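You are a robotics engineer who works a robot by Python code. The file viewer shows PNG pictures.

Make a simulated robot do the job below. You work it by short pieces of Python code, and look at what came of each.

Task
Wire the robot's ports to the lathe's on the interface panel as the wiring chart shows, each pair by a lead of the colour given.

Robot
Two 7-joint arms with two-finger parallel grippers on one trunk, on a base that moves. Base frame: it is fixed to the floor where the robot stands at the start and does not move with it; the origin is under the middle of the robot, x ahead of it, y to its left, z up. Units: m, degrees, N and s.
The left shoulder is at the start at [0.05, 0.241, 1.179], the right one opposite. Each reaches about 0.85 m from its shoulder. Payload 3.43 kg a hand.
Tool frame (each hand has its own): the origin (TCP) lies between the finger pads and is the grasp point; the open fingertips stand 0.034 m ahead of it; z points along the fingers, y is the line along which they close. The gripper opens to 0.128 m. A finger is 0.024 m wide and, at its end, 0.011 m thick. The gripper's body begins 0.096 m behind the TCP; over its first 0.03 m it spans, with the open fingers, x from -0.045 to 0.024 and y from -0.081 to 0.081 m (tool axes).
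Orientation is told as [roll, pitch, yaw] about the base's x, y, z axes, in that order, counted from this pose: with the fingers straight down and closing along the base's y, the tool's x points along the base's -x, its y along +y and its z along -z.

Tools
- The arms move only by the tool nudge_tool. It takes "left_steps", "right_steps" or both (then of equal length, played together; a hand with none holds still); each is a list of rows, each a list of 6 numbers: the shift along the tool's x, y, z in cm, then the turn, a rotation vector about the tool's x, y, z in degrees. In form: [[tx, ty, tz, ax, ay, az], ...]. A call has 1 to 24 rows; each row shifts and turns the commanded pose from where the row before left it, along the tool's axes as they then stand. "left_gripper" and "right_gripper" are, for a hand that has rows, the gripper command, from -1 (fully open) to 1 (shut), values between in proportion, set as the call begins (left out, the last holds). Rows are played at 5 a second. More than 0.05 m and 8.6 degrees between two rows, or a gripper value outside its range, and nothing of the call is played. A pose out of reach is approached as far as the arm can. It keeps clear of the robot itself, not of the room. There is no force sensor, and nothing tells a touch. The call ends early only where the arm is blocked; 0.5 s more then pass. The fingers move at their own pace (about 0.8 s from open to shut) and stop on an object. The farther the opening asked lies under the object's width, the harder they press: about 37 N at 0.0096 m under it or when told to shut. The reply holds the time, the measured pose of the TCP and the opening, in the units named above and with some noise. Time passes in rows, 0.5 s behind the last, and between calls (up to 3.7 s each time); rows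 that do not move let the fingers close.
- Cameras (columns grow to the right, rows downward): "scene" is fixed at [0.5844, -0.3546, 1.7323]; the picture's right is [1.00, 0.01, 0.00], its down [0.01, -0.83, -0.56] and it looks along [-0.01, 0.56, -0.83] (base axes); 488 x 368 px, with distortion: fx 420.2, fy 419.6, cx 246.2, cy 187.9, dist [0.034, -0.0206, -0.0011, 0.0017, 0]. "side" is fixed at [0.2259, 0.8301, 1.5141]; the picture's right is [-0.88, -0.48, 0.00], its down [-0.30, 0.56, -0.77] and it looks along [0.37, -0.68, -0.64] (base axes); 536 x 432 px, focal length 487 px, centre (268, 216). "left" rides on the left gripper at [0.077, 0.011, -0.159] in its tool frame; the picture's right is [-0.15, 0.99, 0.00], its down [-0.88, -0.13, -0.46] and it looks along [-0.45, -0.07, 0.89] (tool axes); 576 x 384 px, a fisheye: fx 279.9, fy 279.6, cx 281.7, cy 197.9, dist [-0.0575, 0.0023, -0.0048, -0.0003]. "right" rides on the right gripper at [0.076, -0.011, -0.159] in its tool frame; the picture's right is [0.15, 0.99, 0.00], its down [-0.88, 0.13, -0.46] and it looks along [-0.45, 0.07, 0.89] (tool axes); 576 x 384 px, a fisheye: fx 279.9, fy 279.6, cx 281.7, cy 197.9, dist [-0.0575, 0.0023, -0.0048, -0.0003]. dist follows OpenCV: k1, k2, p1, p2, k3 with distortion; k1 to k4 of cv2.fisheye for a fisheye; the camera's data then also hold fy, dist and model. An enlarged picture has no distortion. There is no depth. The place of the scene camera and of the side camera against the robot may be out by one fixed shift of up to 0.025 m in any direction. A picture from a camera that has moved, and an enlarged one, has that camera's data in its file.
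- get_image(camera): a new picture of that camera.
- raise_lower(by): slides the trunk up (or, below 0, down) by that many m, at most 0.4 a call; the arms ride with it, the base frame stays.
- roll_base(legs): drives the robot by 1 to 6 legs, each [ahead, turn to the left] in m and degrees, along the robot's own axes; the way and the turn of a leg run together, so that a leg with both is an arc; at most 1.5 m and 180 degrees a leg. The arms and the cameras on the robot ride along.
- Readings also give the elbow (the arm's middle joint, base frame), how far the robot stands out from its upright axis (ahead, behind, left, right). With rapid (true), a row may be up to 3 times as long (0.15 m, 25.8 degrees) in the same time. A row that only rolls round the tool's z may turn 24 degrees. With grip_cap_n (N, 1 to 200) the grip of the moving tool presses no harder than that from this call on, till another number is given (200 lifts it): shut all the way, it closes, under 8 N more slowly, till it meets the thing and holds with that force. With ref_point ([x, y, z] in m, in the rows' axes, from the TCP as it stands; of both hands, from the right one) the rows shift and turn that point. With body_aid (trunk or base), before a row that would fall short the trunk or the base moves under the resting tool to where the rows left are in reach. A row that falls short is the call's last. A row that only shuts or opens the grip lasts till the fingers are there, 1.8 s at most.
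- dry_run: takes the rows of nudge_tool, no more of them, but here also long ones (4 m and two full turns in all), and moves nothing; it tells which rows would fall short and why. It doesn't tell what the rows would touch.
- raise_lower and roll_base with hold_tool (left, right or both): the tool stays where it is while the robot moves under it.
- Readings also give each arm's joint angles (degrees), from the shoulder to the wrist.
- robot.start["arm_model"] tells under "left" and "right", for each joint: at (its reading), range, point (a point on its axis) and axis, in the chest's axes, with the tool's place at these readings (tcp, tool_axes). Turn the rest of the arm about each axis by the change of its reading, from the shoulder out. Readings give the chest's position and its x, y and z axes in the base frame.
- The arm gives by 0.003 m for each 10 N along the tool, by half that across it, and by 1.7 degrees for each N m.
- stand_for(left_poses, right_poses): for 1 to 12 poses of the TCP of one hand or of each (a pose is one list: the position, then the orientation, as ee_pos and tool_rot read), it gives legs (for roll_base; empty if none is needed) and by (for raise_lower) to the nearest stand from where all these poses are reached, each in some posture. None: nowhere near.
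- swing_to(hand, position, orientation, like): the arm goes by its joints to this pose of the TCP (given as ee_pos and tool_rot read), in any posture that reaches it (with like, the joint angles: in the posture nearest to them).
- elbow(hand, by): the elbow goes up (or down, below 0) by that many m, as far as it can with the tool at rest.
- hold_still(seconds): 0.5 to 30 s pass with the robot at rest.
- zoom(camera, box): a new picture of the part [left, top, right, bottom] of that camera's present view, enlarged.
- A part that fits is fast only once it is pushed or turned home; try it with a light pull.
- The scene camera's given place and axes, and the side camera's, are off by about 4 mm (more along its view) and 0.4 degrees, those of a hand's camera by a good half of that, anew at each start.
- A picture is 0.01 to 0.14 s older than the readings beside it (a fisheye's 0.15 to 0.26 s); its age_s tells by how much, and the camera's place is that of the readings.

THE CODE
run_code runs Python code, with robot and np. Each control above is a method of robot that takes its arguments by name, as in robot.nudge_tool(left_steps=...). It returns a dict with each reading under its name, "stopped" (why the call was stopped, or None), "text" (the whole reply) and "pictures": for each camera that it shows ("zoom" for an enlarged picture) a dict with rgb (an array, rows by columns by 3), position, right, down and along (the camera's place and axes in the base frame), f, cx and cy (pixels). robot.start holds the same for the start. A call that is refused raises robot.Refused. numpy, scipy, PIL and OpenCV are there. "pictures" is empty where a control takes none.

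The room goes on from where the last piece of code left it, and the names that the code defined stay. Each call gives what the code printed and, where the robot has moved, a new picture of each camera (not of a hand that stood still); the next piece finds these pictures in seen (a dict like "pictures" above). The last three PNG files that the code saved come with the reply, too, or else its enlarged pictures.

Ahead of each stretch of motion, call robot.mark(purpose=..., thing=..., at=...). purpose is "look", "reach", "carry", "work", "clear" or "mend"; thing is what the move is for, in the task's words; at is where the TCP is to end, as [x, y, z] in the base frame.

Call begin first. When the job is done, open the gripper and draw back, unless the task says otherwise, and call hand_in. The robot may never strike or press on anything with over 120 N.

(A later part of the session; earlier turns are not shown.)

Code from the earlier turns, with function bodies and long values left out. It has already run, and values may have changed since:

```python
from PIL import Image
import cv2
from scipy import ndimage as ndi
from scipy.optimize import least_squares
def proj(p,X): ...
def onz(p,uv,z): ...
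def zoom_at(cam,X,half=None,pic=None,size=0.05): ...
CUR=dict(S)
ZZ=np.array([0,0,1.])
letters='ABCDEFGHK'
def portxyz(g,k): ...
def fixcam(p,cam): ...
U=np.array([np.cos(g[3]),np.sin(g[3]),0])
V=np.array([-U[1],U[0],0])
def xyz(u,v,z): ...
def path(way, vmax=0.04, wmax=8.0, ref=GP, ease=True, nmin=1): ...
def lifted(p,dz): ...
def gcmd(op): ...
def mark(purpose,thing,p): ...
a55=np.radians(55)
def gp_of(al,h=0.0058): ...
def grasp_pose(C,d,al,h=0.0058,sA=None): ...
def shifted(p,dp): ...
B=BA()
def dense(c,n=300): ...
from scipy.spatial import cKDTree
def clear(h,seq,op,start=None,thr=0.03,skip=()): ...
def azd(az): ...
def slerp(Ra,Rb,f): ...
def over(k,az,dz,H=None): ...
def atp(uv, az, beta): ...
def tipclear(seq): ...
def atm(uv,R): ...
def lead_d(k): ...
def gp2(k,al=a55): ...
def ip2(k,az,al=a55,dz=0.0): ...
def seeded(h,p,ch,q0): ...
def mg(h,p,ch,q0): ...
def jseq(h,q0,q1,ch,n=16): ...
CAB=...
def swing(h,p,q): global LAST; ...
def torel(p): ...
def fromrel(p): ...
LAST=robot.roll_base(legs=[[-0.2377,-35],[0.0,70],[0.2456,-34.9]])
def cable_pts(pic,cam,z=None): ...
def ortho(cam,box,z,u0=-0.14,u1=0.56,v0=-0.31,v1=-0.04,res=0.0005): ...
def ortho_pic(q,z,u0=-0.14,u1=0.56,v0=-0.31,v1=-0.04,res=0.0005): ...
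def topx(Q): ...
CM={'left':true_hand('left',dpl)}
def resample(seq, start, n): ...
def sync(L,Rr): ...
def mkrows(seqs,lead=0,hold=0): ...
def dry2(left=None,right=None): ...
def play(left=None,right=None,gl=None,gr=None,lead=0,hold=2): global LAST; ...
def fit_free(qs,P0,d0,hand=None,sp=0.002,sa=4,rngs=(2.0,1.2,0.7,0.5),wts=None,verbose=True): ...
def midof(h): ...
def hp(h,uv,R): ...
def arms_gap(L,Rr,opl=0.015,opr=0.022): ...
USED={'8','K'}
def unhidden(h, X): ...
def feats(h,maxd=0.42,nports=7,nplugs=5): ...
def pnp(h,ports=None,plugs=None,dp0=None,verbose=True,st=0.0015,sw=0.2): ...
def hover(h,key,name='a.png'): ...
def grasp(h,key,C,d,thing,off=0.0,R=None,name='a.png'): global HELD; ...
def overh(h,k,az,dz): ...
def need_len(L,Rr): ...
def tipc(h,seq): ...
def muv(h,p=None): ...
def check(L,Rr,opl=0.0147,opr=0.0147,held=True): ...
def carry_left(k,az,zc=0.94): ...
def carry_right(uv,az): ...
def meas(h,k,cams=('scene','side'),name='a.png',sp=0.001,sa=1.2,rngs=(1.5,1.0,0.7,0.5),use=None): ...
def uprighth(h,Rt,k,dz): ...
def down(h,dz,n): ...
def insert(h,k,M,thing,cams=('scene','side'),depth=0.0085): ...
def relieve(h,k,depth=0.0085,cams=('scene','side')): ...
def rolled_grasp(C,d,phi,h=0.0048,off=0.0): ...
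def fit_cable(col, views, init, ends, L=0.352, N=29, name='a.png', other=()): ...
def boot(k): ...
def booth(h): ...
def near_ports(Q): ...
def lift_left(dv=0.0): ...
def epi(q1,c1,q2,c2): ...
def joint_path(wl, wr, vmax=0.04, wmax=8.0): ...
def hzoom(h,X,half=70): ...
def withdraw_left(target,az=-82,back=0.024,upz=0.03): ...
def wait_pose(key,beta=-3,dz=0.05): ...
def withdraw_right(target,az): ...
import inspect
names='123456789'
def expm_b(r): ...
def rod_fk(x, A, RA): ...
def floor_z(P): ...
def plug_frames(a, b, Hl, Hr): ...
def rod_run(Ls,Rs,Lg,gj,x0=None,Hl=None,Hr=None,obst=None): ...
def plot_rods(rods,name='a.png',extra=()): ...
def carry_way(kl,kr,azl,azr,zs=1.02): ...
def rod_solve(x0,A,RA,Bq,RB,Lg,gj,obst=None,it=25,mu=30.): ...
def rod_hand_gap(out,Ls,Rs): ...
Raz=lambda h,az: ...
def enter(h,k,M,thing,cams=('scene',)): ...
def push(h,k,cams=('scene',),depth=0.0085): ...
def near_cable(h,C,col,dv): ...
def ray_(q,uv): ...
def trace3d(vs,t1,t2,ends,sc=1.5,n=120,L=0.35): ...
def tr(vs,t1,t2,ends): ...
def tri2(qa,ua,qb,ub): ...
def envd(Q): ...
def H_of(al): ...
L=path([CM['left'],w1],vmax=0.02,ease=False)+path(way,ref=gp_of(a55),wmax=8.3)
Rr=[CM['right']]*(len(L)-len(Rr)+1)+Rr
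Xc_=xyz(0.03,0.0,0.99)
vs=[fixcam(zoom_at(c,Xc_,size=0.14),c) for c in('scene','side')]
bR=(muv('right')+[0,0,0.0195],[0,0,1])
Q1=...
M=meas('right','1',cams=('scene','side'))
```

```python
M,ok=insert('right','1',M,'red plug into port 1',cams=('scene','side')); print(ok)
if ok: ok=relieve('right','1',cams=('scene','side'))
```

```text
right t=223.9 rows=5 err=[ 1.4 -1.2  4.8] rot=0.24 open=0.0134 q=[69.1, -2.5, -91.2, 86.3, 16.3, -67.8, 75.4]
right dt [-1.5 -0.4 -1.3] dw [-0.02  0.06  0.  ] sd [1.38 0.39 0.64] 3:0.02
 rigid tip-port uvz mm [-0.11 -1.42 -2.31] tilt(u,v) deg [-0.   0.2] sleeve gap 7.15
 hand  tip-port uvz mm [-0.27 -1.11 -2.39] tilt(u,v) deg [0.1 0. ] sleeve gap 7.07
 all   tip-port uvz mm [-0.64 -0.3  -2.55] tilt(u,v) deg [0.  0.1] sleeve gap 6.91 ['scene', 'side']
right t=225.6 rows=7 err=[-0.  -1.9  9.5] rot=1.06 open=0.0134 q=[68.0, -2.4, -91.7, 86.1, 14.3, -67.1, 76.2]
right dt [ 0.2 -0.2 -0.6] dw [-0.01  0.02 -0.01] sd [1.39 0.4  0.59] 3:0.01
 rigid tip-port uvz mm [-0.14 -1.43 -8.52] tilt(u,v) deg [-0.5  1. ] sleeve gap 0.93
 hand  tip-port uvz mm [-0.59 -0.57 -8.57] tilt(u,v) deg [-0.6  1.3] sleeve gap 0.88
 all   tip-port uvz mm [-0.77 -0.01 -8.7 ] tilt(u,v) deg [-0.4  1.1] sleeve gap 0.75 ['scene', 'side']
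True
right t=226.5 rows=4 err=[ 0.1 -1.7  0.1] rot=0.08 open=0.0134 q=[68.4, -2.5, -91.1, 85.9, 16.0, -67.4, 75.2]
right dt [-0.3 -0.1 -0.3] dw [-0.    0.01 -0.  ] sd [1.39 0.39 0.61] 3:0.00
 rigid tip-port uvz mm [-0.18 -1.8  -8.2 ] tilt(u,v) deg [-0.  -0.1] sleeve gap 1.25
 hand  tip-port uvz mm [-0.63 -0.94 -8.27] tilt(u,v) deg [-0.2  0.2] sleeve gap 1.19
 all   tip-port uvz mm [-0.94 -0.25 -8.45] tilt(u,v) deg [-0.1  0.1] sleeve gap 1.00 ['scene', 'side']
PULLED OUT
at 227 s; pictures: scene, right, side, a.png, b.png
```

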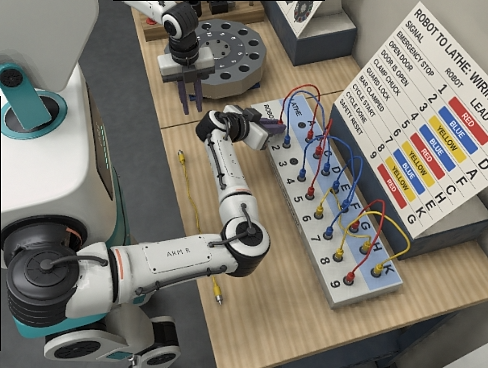

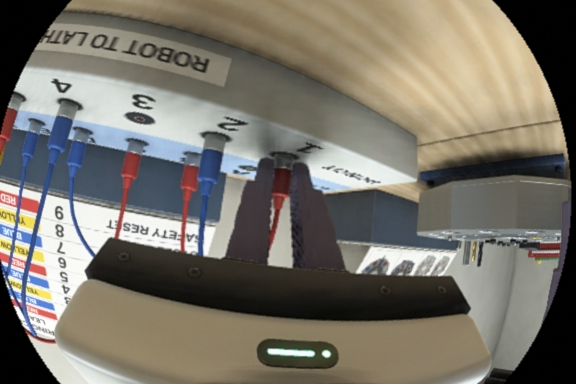

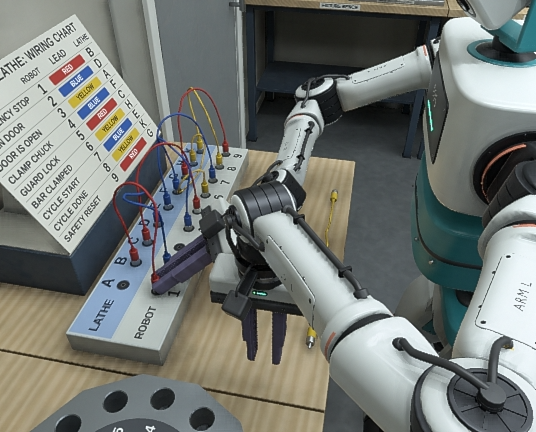

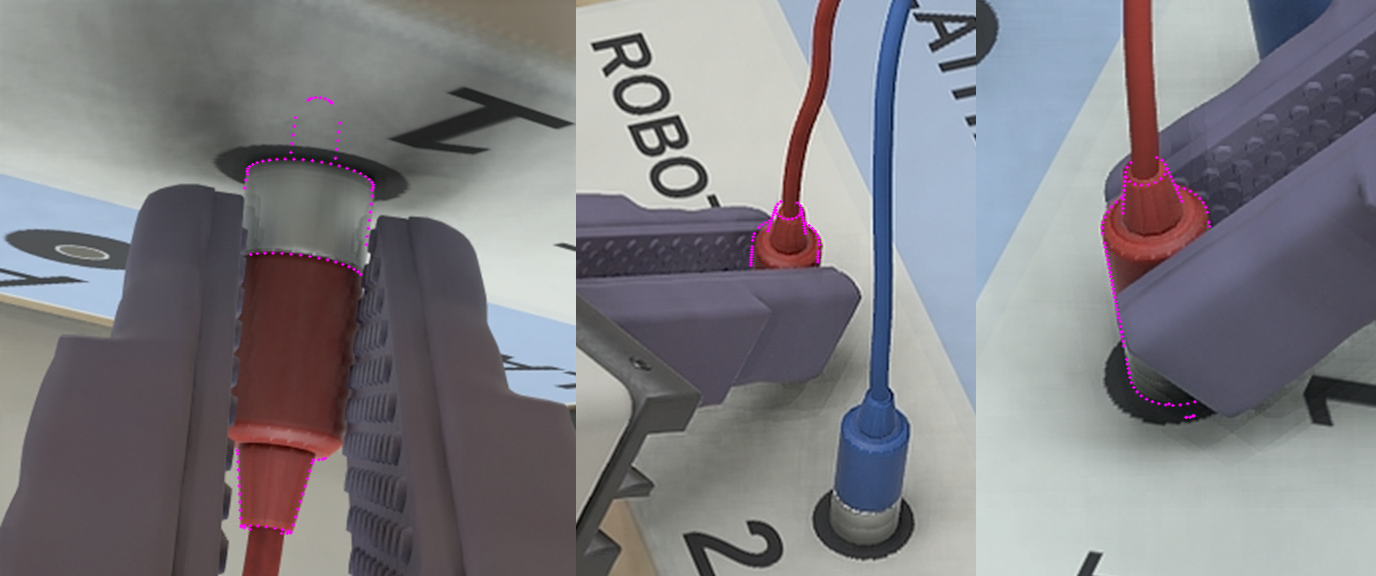

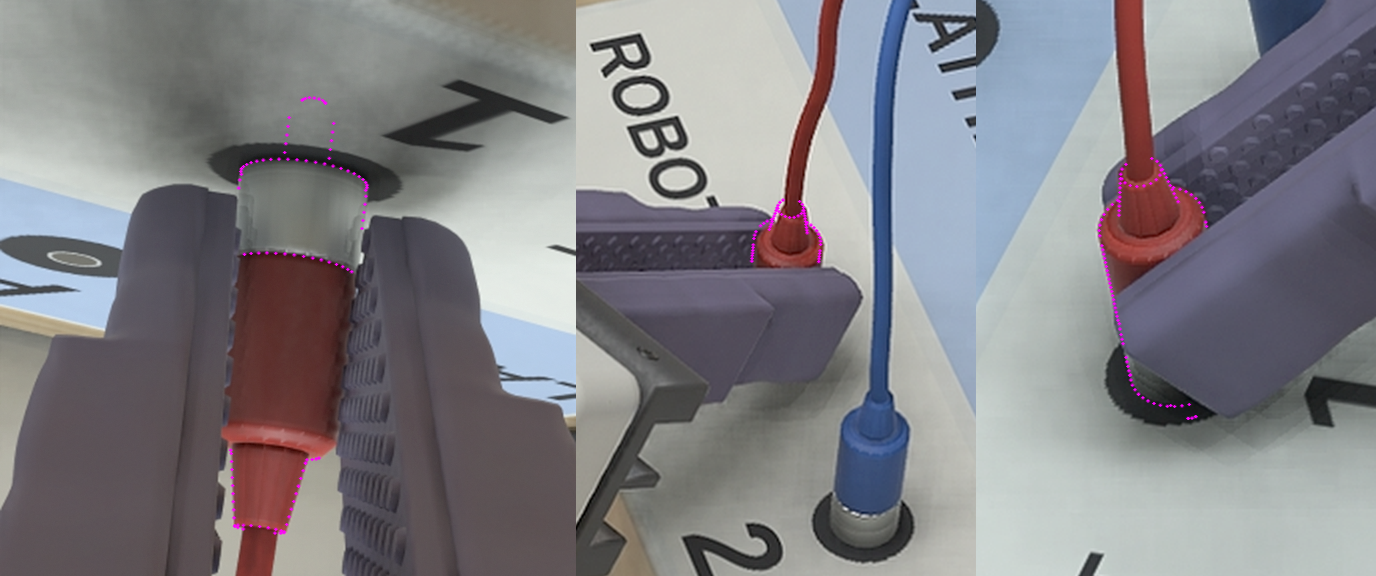

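```python
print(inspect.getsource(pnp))
def ring_gap(h,k,M,name='a.png'):
    # sleeve height from the port's own ring, seen in the hand camera: free of the hand's pose error
    Tt,Rt,P1,d1=M; dp=pnp(h); X=portxyz(B['g'],k); q=shifted(fixcam(zoom_at(h,X+0.012*ZZ,half=30),h),dp)
    P0_,d0_=fit_free([q],P1,d1,(Tt,Rt,0.0147),0.001,1.2,(1.0,0.7,0.5),verbose=False)
    g=cv2.GaussianBlur(q['rgb'].astype(float).mean(2),(0,0),1.0); cam=np.array(q['position']); l=cam-X; l[2]=0; l/=np.linalg.norm(l); s=np.cross(ZZ,l)
    pts=[]
    for th in np.radians(np.arange(-100,101,5)):
        dr=np.cos(th)*l+np.sin(th)*s; rr=np.linspace(0.0085,0.016,150); uv=proj(q,X+rr[:,None]*dr); v_=ndi.map_coordinates(g,[uv[:,1],uv[:,0]],order=1,mode='nearest'); i=np.argmax(np.gradient(v_)); pts.append(uv[i])
    pts=np.array(pts); out={}
    def res(x,R0):
        Xc=np.array([onz(q,p,P0_[2]-x[0]/1000) for p in pts]); return (np.hypot(*(Xc[:,:2]-(P0_[:2]+x[1:3]/1000)).T)-R0)*1000
    r=least_squares(lambda x:np.r_[res(x,RING),x[1:3]*2.0],[0.5,0,0],loss='soft_l1',f_scale=0.15)
    im=q['rgb'].copy()
    for p in pts: cv2.circle(im,(int(p[0]),int(p[1])),2,(255,0,255),-1)
    Image.fromarray(im).save(name); return r.x.round(2),np.median(np.abs(r.fun)).round(2)
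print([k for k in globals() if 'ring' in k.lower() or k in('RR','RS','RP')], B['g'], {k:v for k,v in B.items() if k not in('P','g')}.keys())
```

```text
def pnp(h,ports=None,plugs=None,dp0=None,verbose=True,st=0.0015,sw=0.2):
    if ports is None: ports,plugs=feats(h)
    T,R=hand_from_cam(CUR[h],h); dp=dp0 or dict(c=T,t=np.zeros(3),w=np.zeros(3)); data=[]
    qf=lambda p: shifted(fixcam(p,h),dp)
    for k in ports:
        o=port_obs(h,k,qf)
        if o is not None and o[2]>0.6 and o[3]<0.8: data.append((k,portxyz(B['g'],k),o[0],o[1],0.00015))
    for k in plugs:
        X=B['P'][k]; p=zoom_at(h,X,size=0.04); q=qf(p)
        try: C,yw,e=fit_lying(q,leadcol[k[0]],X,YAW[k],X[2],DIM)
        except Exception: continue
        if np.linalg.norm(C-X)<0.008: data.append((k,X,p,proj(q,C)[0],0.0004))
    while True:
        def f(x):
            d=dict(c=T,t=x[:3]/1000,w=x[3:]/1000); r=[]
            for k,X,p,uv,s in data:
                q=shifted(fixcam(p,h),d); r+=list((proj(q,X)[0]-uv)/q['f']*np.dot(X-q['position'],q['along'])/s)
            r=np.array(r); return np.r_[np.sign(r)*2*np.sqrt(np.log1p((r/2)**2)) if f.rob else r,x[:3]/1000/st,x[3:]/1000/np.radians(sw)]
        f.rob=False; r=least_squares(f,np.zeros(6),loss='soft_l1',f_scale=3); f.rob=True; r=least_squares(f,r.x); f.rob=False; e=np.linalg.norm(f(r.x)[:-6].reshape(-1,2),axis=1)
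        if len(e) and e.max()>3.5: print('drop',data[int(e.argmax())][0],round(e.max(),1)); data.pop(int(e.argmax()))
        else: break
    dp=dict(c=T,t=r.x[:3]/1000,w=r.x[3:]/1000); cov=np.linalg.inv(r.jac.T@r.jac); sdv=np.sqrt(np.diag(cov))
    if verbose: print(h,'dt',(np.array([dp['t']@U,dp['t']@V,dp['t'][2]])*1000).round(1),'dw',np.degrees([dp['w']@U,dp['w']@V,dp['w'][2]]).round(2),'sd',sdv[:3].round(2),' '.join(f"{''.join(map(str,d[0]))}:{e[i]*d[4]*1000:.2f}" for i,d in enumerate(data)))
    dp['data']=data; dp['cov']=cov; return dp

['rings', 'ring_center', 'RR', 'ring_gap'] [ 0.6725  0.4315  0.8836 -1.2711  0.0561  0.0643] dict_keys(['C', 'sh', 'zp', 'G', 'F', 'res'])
at 227 s; pictures: none, as the robot has not moved
```

```python
def ring_radius(q,k):
    X=portxyz(B['g'],k); g=cv2.GaussianBlur(q['rgb'].astype(float).mean(2),(0,0),1.0); pts=[]
    for th in np.radians(np.arange(0,360,6)):
        dr=np.cos(th)*U+np.sin(th)*V; rr=np.linspace(0.007,0.017,200); uv=proj(q,X+rr[:,None]*dr); v_=ndi.map_coordinates(g,[uv[:,1],uv[:,0]],order=1,mode='nearest'); pts.append(X+rr[np.argmax(np.gradient(v_))]*dr)
    pts=np.array(pts); r=least_squares(lambda x:np.hypot(*((pts[:,:2]-X[:2])*1000-x[:2]).T)-x[2],[0,0,12],loss='soft_l1',f_scale=0.1); return r.x.round(3)
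rs=[ring_radius(fixcam(zoom_at(c,portxyz(B['g'],k),size=0.025),c),k) for c,k in(('scene','3'),('side','3'),('side','A'))]; print(rs)
RING=np.mean([r[2] for r in rs])/1000
M=meas('right','1',('scene','side'),name='b.png'); print(ring_gap('right','1',M))
```

```text
[array([-0.017,  0.081, 11.121]), array([ 1.379, -0.334, 10.251]), array([ 0.024, -0.03 , 11.136])]
right dt [-0.3 -0.1 -0.3] dw [-0.    0.01 -0.  ] sd [1.39 0.39 0.61] 3:0.00
 rigid tip-port uvz mm [-0.2  -1.79 -8.2 ] tilt(u,v) deg [-0.  -0.1] sleeve gap 1.25
 hand  tip-port uvz mm [-0.64 -0.94 -8.26] tilt(u,v) deg [-0.2  0.2] sleeve gap 1.19
 all   tip-port uvz mm [-0.94 -0.27 -8.44] tilt(u,v) deg [-0.1  0.1] sleeve gap 1.01 ['scene', 'side']
right dt [-0.3 -0.1 -0.3] dw [-0.    0.01 -0.  ] sd [1.39 0.39 0.61] 3:0.00
(array([ 0.72,  0.02, -0.07]), np.float64(0.18))
at 227 s; pictures: b.png, a.png
```

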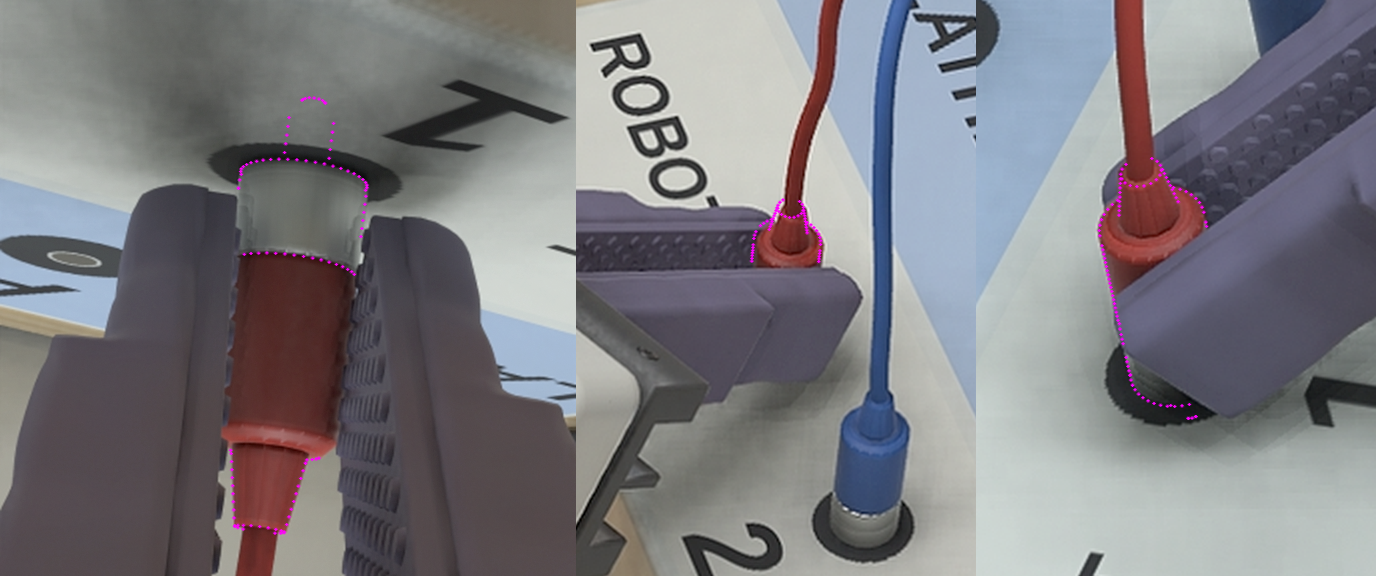

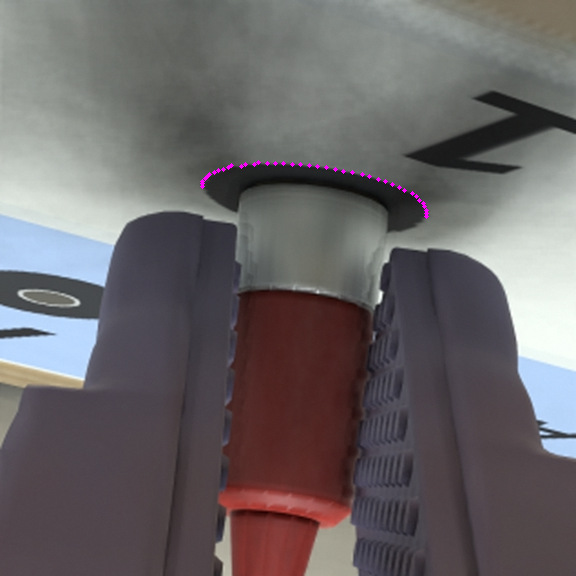

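```python
RING=0.01113
print('1',ring_gap('right','1',M))
print('2',ring_gap('right','2',(M[0],M[1],portxyz(B['g'],'2')+0.0005*ZZ,-ZZ),name='b.png'))
```

```text
right dt [-0.3 -0.1 -0.3] dw [-0.    0.01 -0.  ] sd [1.39 0.39 0.61] 3:0.00
1 (array([ 0.62,  0.02, -0.05]), np.float64(0.1))
right dt [-0.3 -0.1 -0.3] dw [-0.    0.01 -0.  ] sd [1.39 0.39 0.61] 3:0.00
2 (array([ 0.62,  0.03, -0.06]), np.float64(0.08))
at 227 s; pictures: a.png, b.png
```

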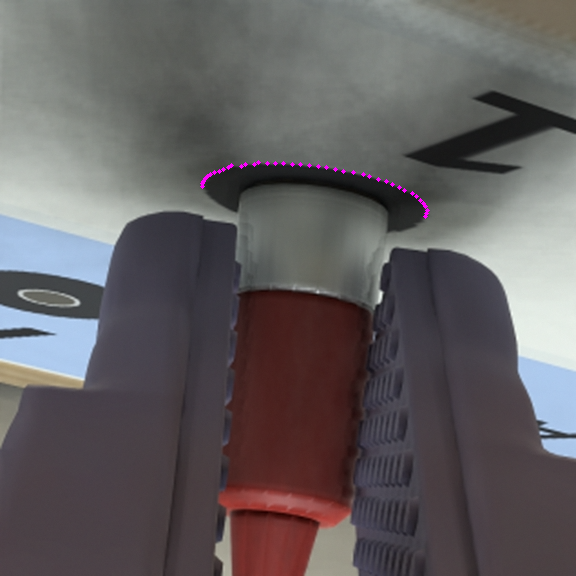

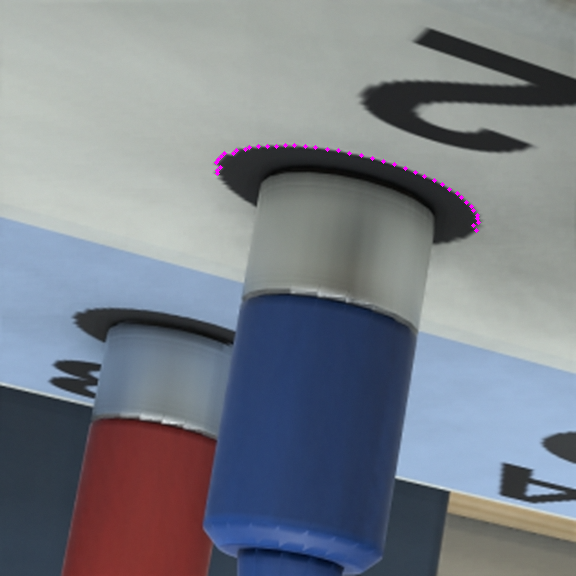

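```python
a45=np.radians(45); ga=gp2((1,'a'),a45)
Rr=withdraw_right(wait_pose((1,'b')),26)
L=path([CM['left'],lifted(ga,0.022)],ref=gp_of(a45)); L=[CM['left']]*(len(Rr)-len(L)+1)+L
check(L,Rr,0.025,0.025,held=False)
print(dry2(L[::2]+[L[-1],ga],Rr[::2]+[Rr[-1]]*2))
```

```text
rows 15 14 every row is in reach
 L fing-table 24mm@14 (of 15) 
 R fing-panel 10mm@0, fing-plugs 4mm@0, fing-2D 20mm@0 (of 14) 
 gap [78, 79, 91, 114, 144, 177, 211, 247, 257, 241, 206, 170, 134, 107, 92]
every row is in reach
at 227 s; pictures: scene, side
```

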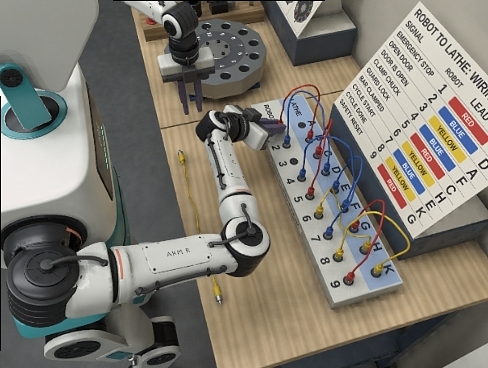

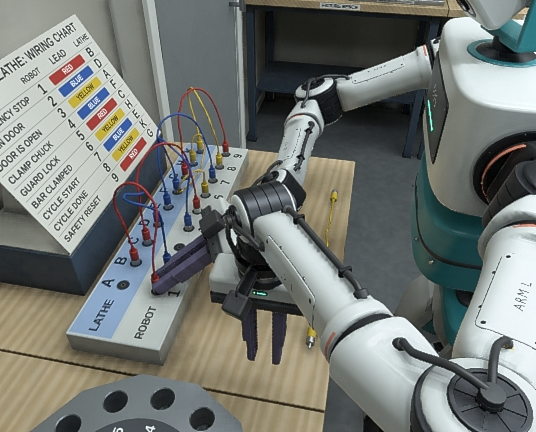

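```python
mark('clear','red lead 1-B',Rr[-1]); play(L,Rr,gr=gcmd(0.025),lead=1)
C,C1,d1=hover('left',(1,'a'))
Xc_=xyz(0.04,0.04,0.99)
vs=[fixcam(zoom_at(c,Xc_,size=0.14),c) for c in('scene','side')]
Image.fromarray(np.hstack([cv2.resize(q['rgb'],(int(q['rgb'].shape[1]*720/q['rgb'].shape[0]),720)) for q in vs])).save('b.png')
```

```text
left t=230.8 rows=18 err=[ 1.7 -2.3  0.8] rot=0.53 open=0.0244 q=[99.1, 6.4, -121.8, 117.7, 98.4, -101.5, 18.1]
right t=230.8 rows=18 err=[ 0.7 -0.1  1.7] rot=0.36 open=0.0247 q=[88.1, 55.1, -92.9, 140.6, 85.3, -91.0, -4.6]
left dt [0. 0. 0.] dw [0. 0. 0.] sd [1.5 1.5 1.5] 
plug moved: on plane [ 1.  -1.4  0. ] free [ 1.4 -1.1  0.7] yaw 0.2 pitch -0.9 | hand - cmd [ 1.7 -2.3  0.8]
at 231 s; pictures: scene, right, left, side, a.png, b.png
```

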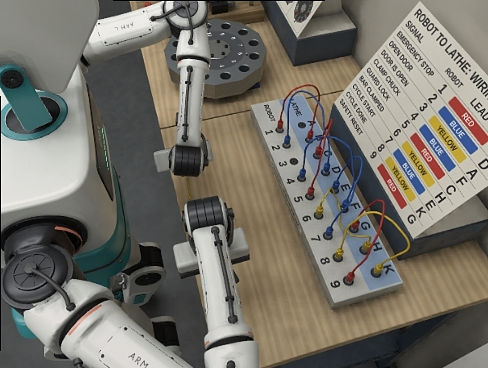

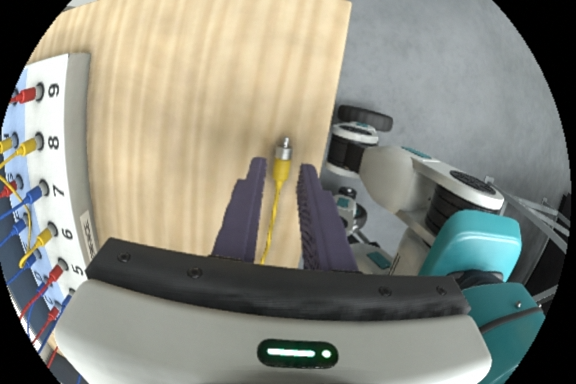

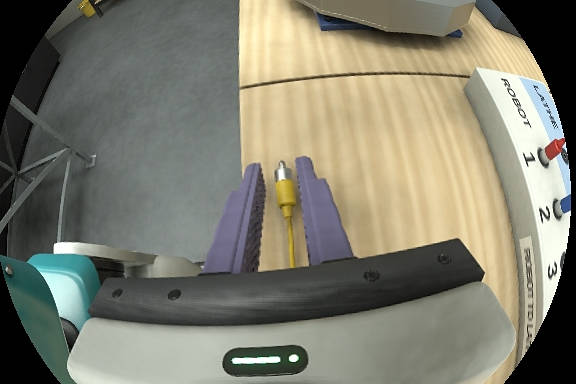

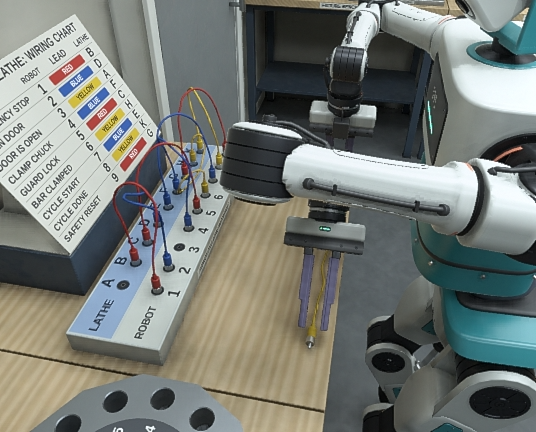

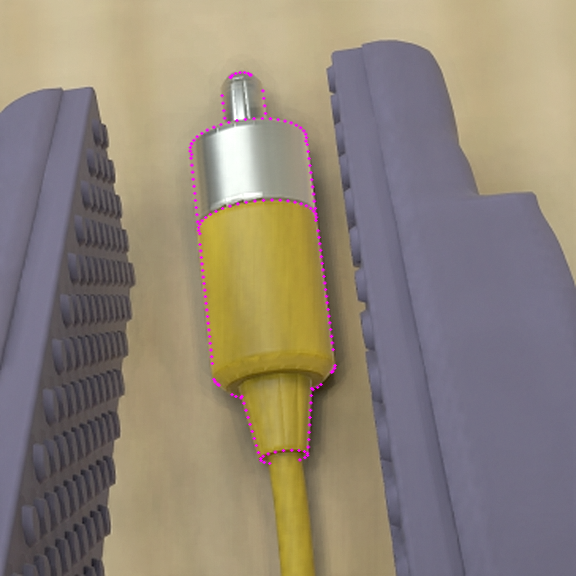

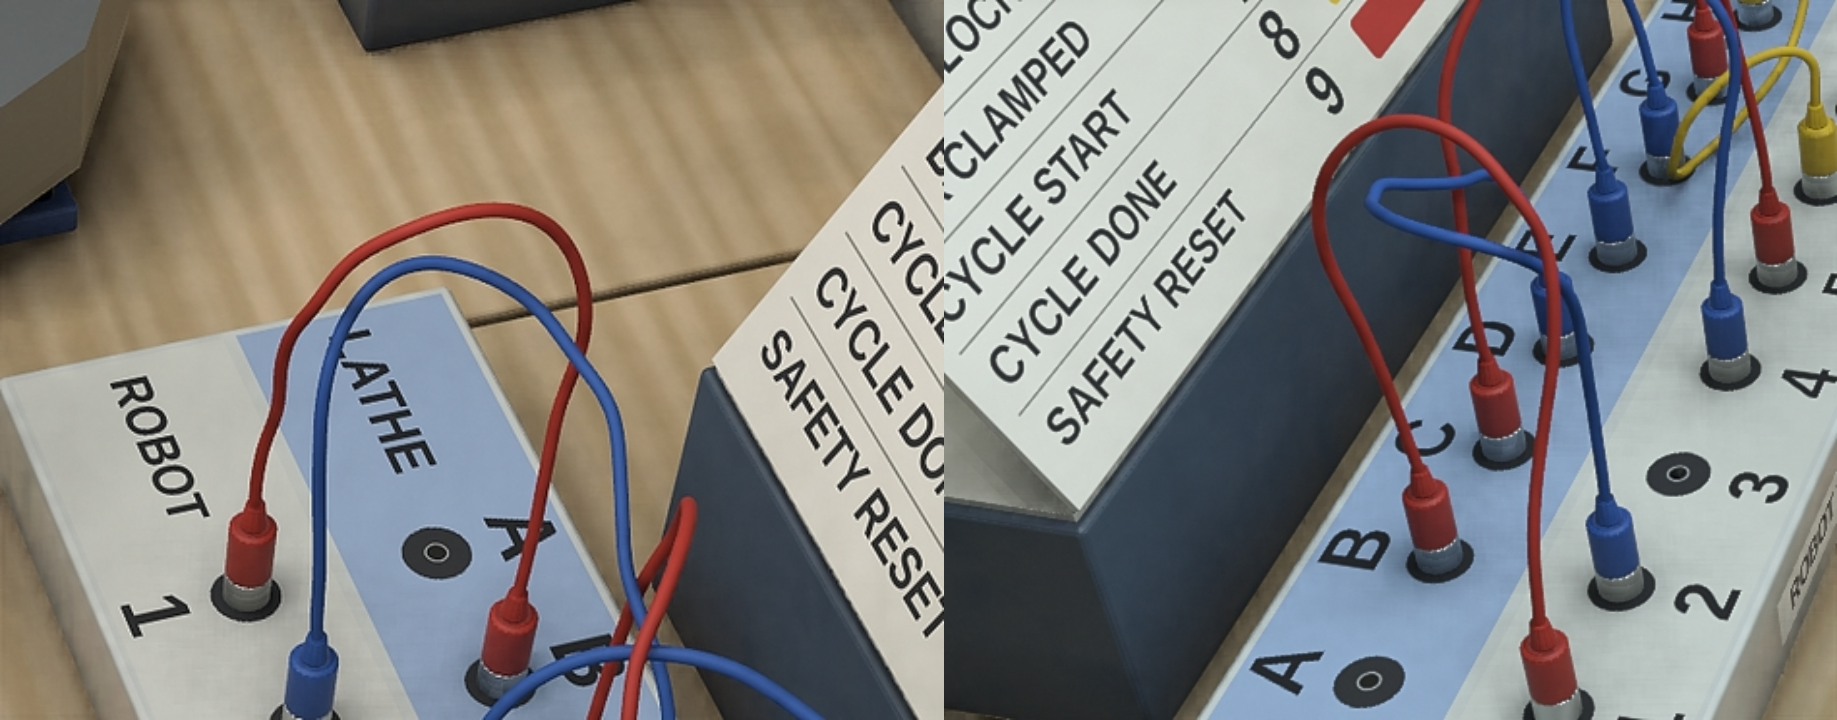

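```python
Q1=tr(vs,[(272,420),(288,335),(350,260),(430,220),(500,210),(560,240),(585,300),(570,390),(545,490)],
      [(1535,540),(1545,420),(1553,300),(1535,215),(1480,150),(1410,120),(1350,140),(1320,200),(1335,270),(1380,370)],[boot('1'),boot('B')]); CAB['1B']=Q1; print(Q1[::2].round(3))
Cg=0.4*C+0.6*C1
grasp('left',(1,'a'),Cg,d1,'yellow lead for 3-A',R=grasp_pose(Cg,d1,a45))
gb=gp2((1,'b'))
L=lift_left(0.0); Rr=path([CM['right'],lifted(gb,0.022)],ref=gp_of(a55)); Rr=[CM['right']]*2+Rr
check(L,Rr,0.0147,0.025,held='left')
assert 0.0125<LAST['left_opening']<0.015 and min(arms_gap(L,Rr,0.0147,0.025))>60 and 'every row' in dry2(L,Rr)
mark('reach','yellow lead for 3-A',Rr[-1]); play(L,Rr)
C,C1,d1=hover('right',(1,'b'),name='c.png')
```

```text
length 0.349
[[-0.     0.     0.925]
 [ 0.005 -0.001  0.95 ]
 [ 0.012 -0.003  0.973]
 [ 0.02  -0.005  0.997]
 [ 0.028 -0.007  1.02 ]
 [ 0.036 -0.005  1.044]
 [ 0.043  0.006  1.064]
 [ 0.047  0.028  1.074]
 [ 0.048  0.051  1.067]
 [ 0.047  0.067  1.048]
 [ 0.049  0.072  1.024]
 [ 0.051  0.071  0.999]
 [ 0.053  0.069  0.975]
 [ 0.055  0.066  0.95 ]
 [ 0.056  0.064  0.925]]
fing-table 2mm@1 (of 2)
left t=231.5 rows=2 err=[-0.3  0.2 -0.8] rot=0.48 open=0.0244 q=[96.5, 5.9, -123.9, 116.3, 95.2, -99.9, 17.8]
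t 232.3 opening 0.0136 None
n [83] med res 0.056
held: planned [ 6.9  0.  44.5] [0.707 0.    0.707] seen [ 6.6  0.1 44.4] [ 0.706 -0.001  0.708] h 5.7 sA 21.2 alpha 44.9
rows 8 8 every row is in reach
 L fing-table 5mm@0 (of 8) {'table': 13}
 R fing-table 24mm@7 (of 8) 
 gap [104, 130, 141, 133, 132, 137, 135, 132]
left t=235.1 rows=10 err=[-2.   1.2  0.3] rot=0.23 open=0.0136 q=[104.6, 56.6, -115.3, 140.7, 85.7, -70.6, -7.6]
right t=235.1 rows=10 err=[ 1.3 -0.5  0.9] rot=0.26 open=0.0247 q=[95.9, 17.2, -114.3, 124.2, 91.7, -102.0, 16.4]
right dt [0. 0. 0.] dw [0. 0. 0.] sd [1.5 1.5 1.5] 
plug moved: on plane [ 0.9 -0.9  0. ] free [ 0.6 -0.7  1.2] yaw -1.4 pitch -0.1 | hand - cmd [ 1.3 -0.5  0.9]
at 235 s; pictures: scene, right, left, side, a.png, c.png
```

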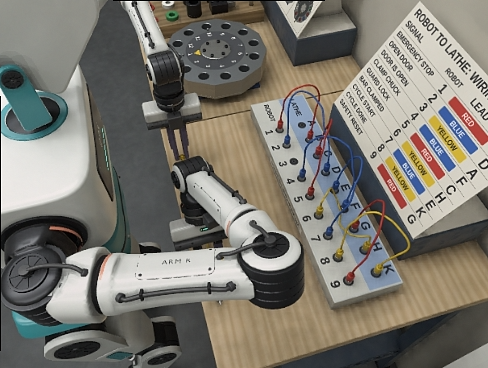

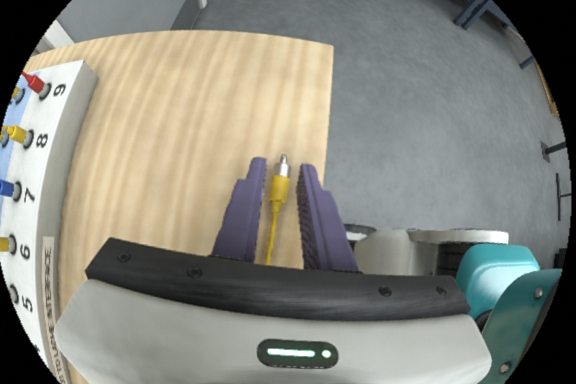

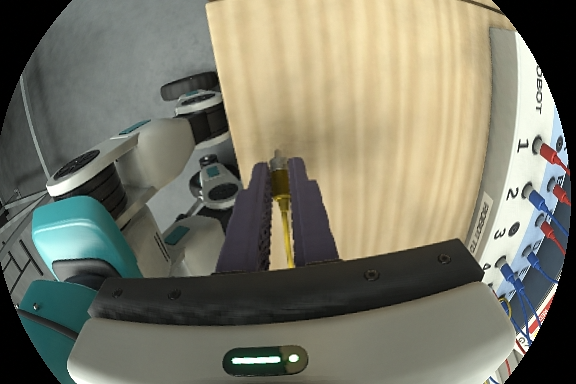

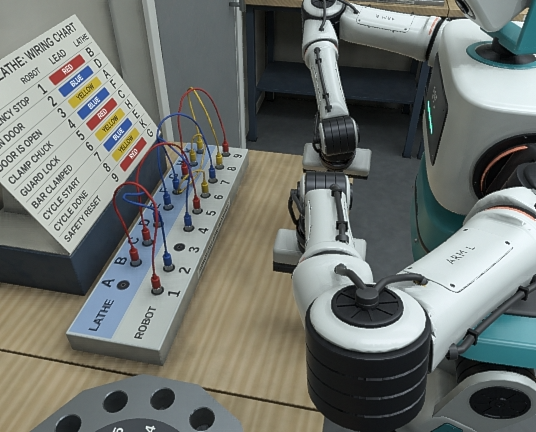

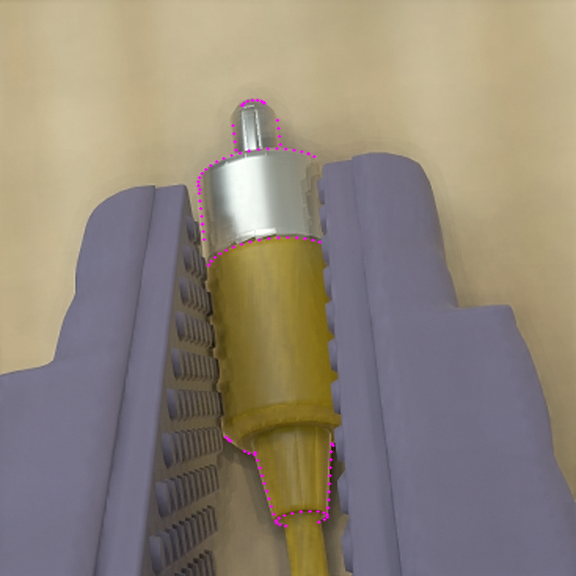

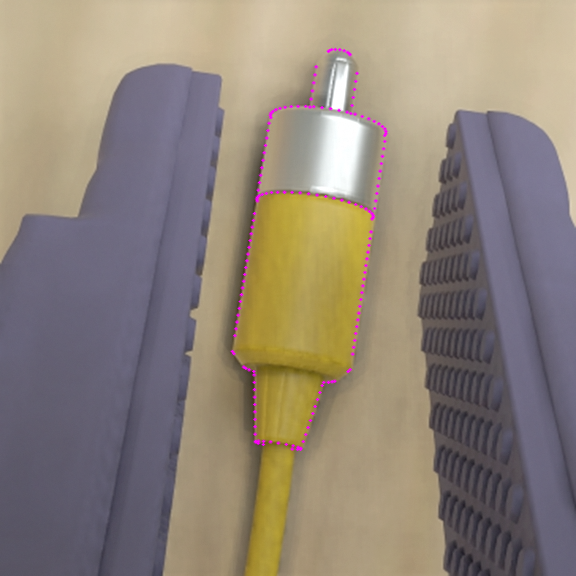

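```python
grasp('right',(1,'b'),0.3*C+0.7*C1,d1,'yellow lead for 3-A')
pl=muv('left'); pr=muv('right'); Rl0=CM['left'][1]; Rr0=CM['right'][1]; print(pl,pr)
eL=overh('left','A',-86,0.016); eR=overh('right','3',22,0.0165); Rle=eL[1]
wl=[CM['left'],hp('left',pl+[0.0,0.005,.015],slerp(Rl0,Rle,.1)),hp('left',(-0.02,-0.19,0.975),slerp(Rl0,Rle,.45)),hp('left',(-0.045,-0.09,1.03),slerp(Rl0,Rle,.85)),hp('left',(-0.048,0.015,1.04),Raz('left',-80)),hp('left',(-0.03,0.058,1.005),Raz('left',-83)),hp('left',(-0.006,0.0643,0.955),Rle),eL]
wr=[CM['right'],hp('right',pr+[-0.018,0.004,.022],slerp(Rr0,Raz('right',65),.08)),hp('right',(0.275,-0.22,0.955),slerp(Rr0,Raz('right',65),.45)),hp('right',(0.195,-0.155,1.008),slerp(Rr0,Raz('right',58),.85)),hp('right',(0.135,-0.085,1.025),Raz('right',42)),hp('right',(0.116,-0.04,1.0),Raz('right',29)),hp('right',(0.1125,-0.008,0.955),eR[1]),eR]
L,Rr=joint_path(wl,wr); check(L,Rr)
print(dry2(L[::2]+[L[-1],overh('left','A',-86,-0.009)],Rr[::2]+[Rr[-1],overh('right','3',22,-0.009)]))
x,out=rod_run([CM['left']]*3+L,[CM['right']]*3+Rr,0.1,0.7); out=out[3:]
print(rod_hand_gap(out,L,Rr)); plot_rods(out[::-2][::-1],'b.png')
for k in('1B','2D','5C'): print(k,[int(1000*cKDTree(dense(CAB[k],200)).query(dense(P,100))[0].min()) for P in out])
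```

```text
fing-table 2mm@1 (of 2)
right t=235.9 rows=2 err=[ 0.2  0.9 -0.8] rot=0.26 open=0.0247 q=[93.1, 16.5, -116.4, 122.1, 89.2, -100.5, 17.3]
t 236.7 opening 0.0137 None
n [88] med res 0.056
held: planned [10.7  0.  42.5] [0.819 0.    0.574] seen [11.2 -0.3 42.5] [ 0.816 -0.01   0.578] h 6.2 sA 24.5 alpha 54.7
[ 0.016  -0.2742  0.8798] [ 0.3805 -0.2735  0.8467]
rows 19 19 every row is in reach
 L fing-panel 21mm@18 (of 19) {'table': 25, 'panel': [224, 216, 201, 184, 167, 153, 144, 137, 132, 127, 122, 120, 123, 125, 111, 82, 48, 20, 7]}
 R fing-table 7mm@0, fing-panel 22mm@18, fing-plugs 26mm@18, fing-4F 26mm@18 (of 19) {'table': 19, 'panel': [224, 219, 210, 200, 190, 181, 173, 167, 160, 152, 143, 133, 124, 116, 101, 78, 47, 20, 7]}
 gap [148, 182, 221, 248, 270, 280, 270, 261, 252, 241, 228, 214, 200, 183, 163, 142, 115, 105, 102]
 cable needed [331, 315, 304, 297, 291, 286, 281, 279, 277, 274, 268, 262, 255, 244, 225, 203, 177, 166, 163]
every row is in reach
{'left': [49, 46, 44, 44, 44, 45, 45, 46, 46, 46, 46, 46, 45, 45, 44, 42, 41, 40, 40], 'right': [49, 48, 46, 45, 45, 46, 46, 47, 48, 49, 49, 49, 49, 49, 48, 47, 46, 45, 45]}
1B [274, 247, 225, 211, 195, 178, 165, 153, 141, 127, 111, 95, 88, 87, 82, 68, 43, 18, 5]
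2D [269, 236, 220, 211, 199, 185, 174, 163, 153, 140, 124, 107, 95, 84, 74, 67, 52, 39, 29]
5C [270, 224, 218, 221, 217, 211, 204, 196, 187, 176, 161, 147, 135, 124, 109, 93, 76, 67, 65]
at 237 s; pictures: scene, right, side, a.png, b.png
```

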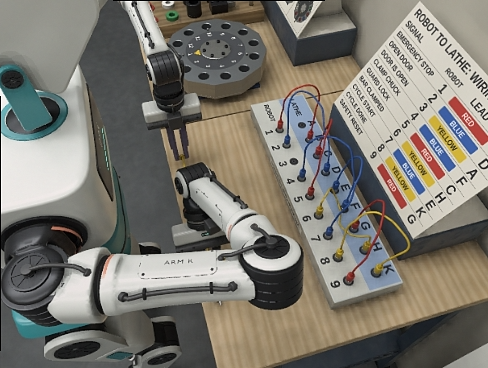

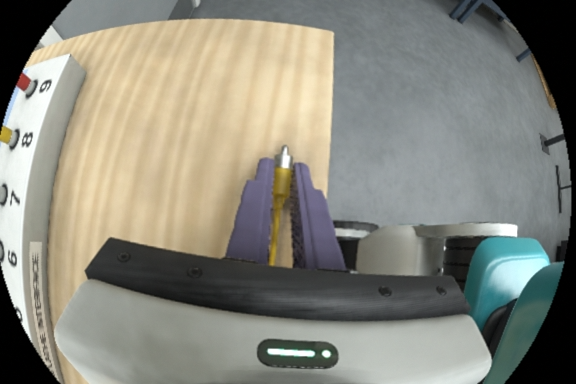

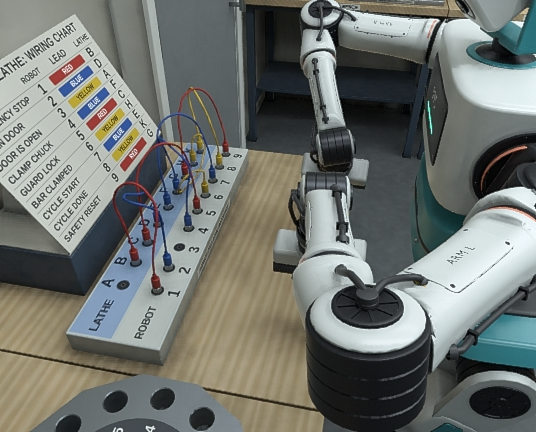

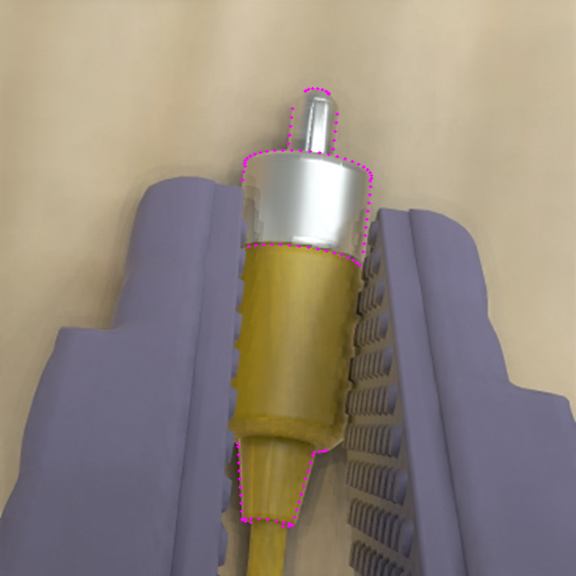

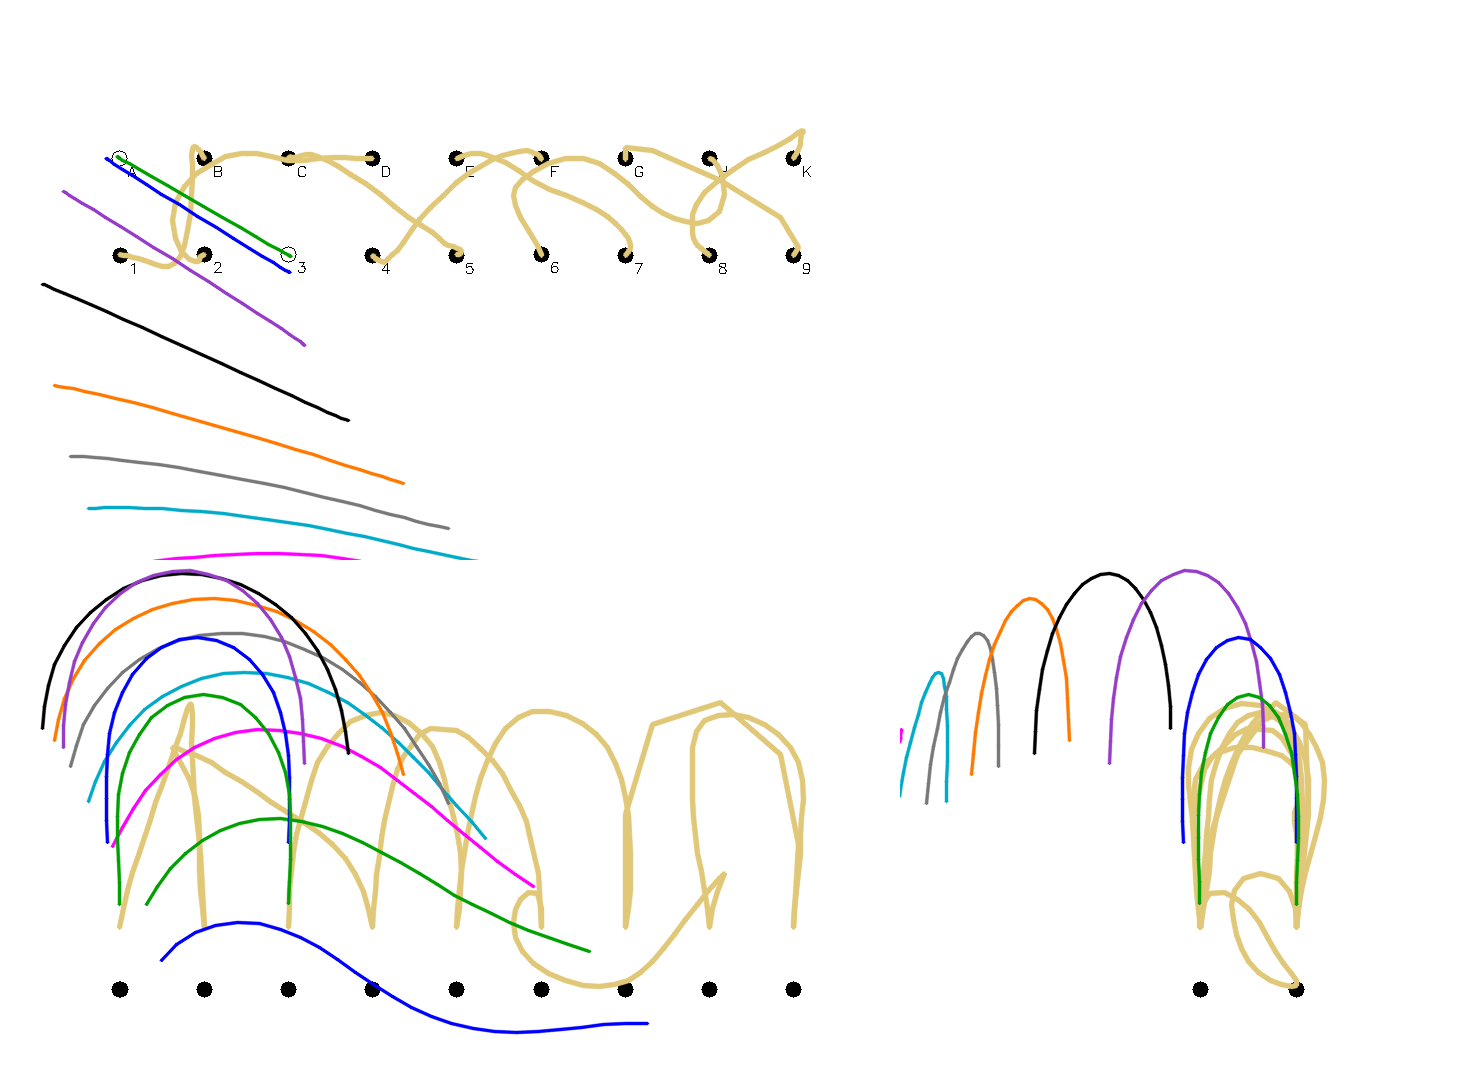

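```python
mark('carry','yellow lead for 3-A',L[-1]); play(L,Rr,hold=3)
pnp_old=pnp if 'pnp_old' not in globals() else pnp_old
def pnp(h,verbose=True,name=None,**kw):
    # hand pose from the ports' rings, also where a plug stands in them
    dp=pnp_old(h,verbose=False); T=dp['c']; cam=np.array(CUR[h]['position']); data=[]
    near=sorted(names+letters,key=lambda k:np.linalg.norm(portxyz(B['g'],k)-T))[:6]; zs={}
    for k in near:
        try: zs[k]=zoom_at(h,portxyz(B['g'],k),half=26)
        except Exception: pass
    x=np.r_[dp['t'],dp['w']]*1000
    for it,w_ in enumerate((0.004,0.002)):
        d=dict(c=T,t=x[:3]/1000,w=x[3:]/1000); data=[]
        for k,p in zs.items():
            X=portxyz(B['g'],k); q=shifted(fixcam(p,h),d); g=cv2.GaussianBlur(q['rgb'].astype(float).mean(2),(0,0),1.2); l=cam-X; l[2]=0; l/=np.linalg.norm(l); s=np.cross(ZZ,l); pts=[]
            for th in np.radians(np.arange(-180,180,8)):
                if k in USED and abs(th)>1.9: continue
                dr=np.cos(th)*l+np.sin(th)*s; uv=proj(q,X+(RING+np.linspace(-w_,w_,81))[:,None]*dr)
                if uv.min()<3 or uv[:,0].max()>g.shape[1]-4 or uv[:,1].max()>g.shape[0]-4: continue
                v_=ndi.map_coordinates(g,[uv[:,1],uv[:,0]],order=1); i=np.argmax(np.gradient(v_))
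                if 8<i<72 and v_[max(i-8,0)]<75 and v_[-1]>v_[max(i-12,0)]*1.5+5: pts.append(uv[i])
            if len(pts)>=12: data.append((k,X,fixcam(p,h),np.array(pts)))
        def f(x,parts=False):
            d=dict(c=T,t=x[:3]/1000,w=x[3:]/1000); r=[]
            for k,X,q0,pts in data:
                q=shifted(q0,d); rv=ray_(q,pts); c0=np.array(q['position']); Xp=c0+rv*((X[2]-c0[2])/rv[:,2])[:,None]; e=Xp-X; n=e/np.linalg.norm(e,axis=1,keepdims=True)
                r.append((np.linalg.norm(e,axis=1)-RING)*np.sqrt(1-(n*rv).sum(1)**2)/0.00015)
            return r if parts else np.concatenate(r+[x[:3]/1.5,x[3:]/1000/np.radians(0.2)])
        if not data: return dp
        r=least_squares(f,x,loss='cauchy',f_scale=1.5); x=r.x
    out=dict(c=T,t=x[:3]/1000,w=x[3:]/1000); sd=np.sqrt(np.diag(np.linalg.inv(r.jac.T@r.jac)))
    if verbose: print(h,'ring dt',(np.array([out['t']@U,out['t']@V,out['t'][2]])*1000).round(1),'old',(np.array([dp['t']@U,dp['t']@V,dp['t'][2]])*1000).round(1),'sd',sd[:3].round(2),' '.join(f'{d[0]}:{len(e)}/{np.median(np.abs(e))*0.15:.2f}' for d,e in zip(data,f(x,True))))
    return out
M=meas('left','A',cams=('scene',))
```

```text
left t=241.2 rows=22 err=[ 1.2  0.  -1.6] rot=0.43 open=0.0136 q=[82.2, 33.7, -92.0, 40.8, 136.6, -76.0, -88.8]
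right t=241.2 rows=22 err=[-0.9  2.1  0.2] rot=0.11 open=0.0137 q=[72.3, 15.8, -92.8, 104.8, 18.3, -70.2, 79.7]
left ring dt [-0.1  0.9 -0.5] old [-0.3  0.9 -0.5] sd [0.08 0.17 0.11] A:42/0.06 1:24/0.08 2:13/0.09 C:15/0.38 3:22/0.05
 rigid tip-port uvz mm [1.38 0.87 4.62] tilt(u,v) deg [ 0.4 -0.1] sleeve gap 14.07
 hand  tip-port uvz mm [1.34 0.59 4.52] tilt(u,v) deg [ 0.3 -0.3] sleeve gap 13.98
 all   tip-port uvz mm [0.87 1.12 4.61] tilt(u,v) deg [-0.4  0.3] sleeve gap 14.07 ['scene']
at 241 s; pictures: scene, right, left, side, a.png
```

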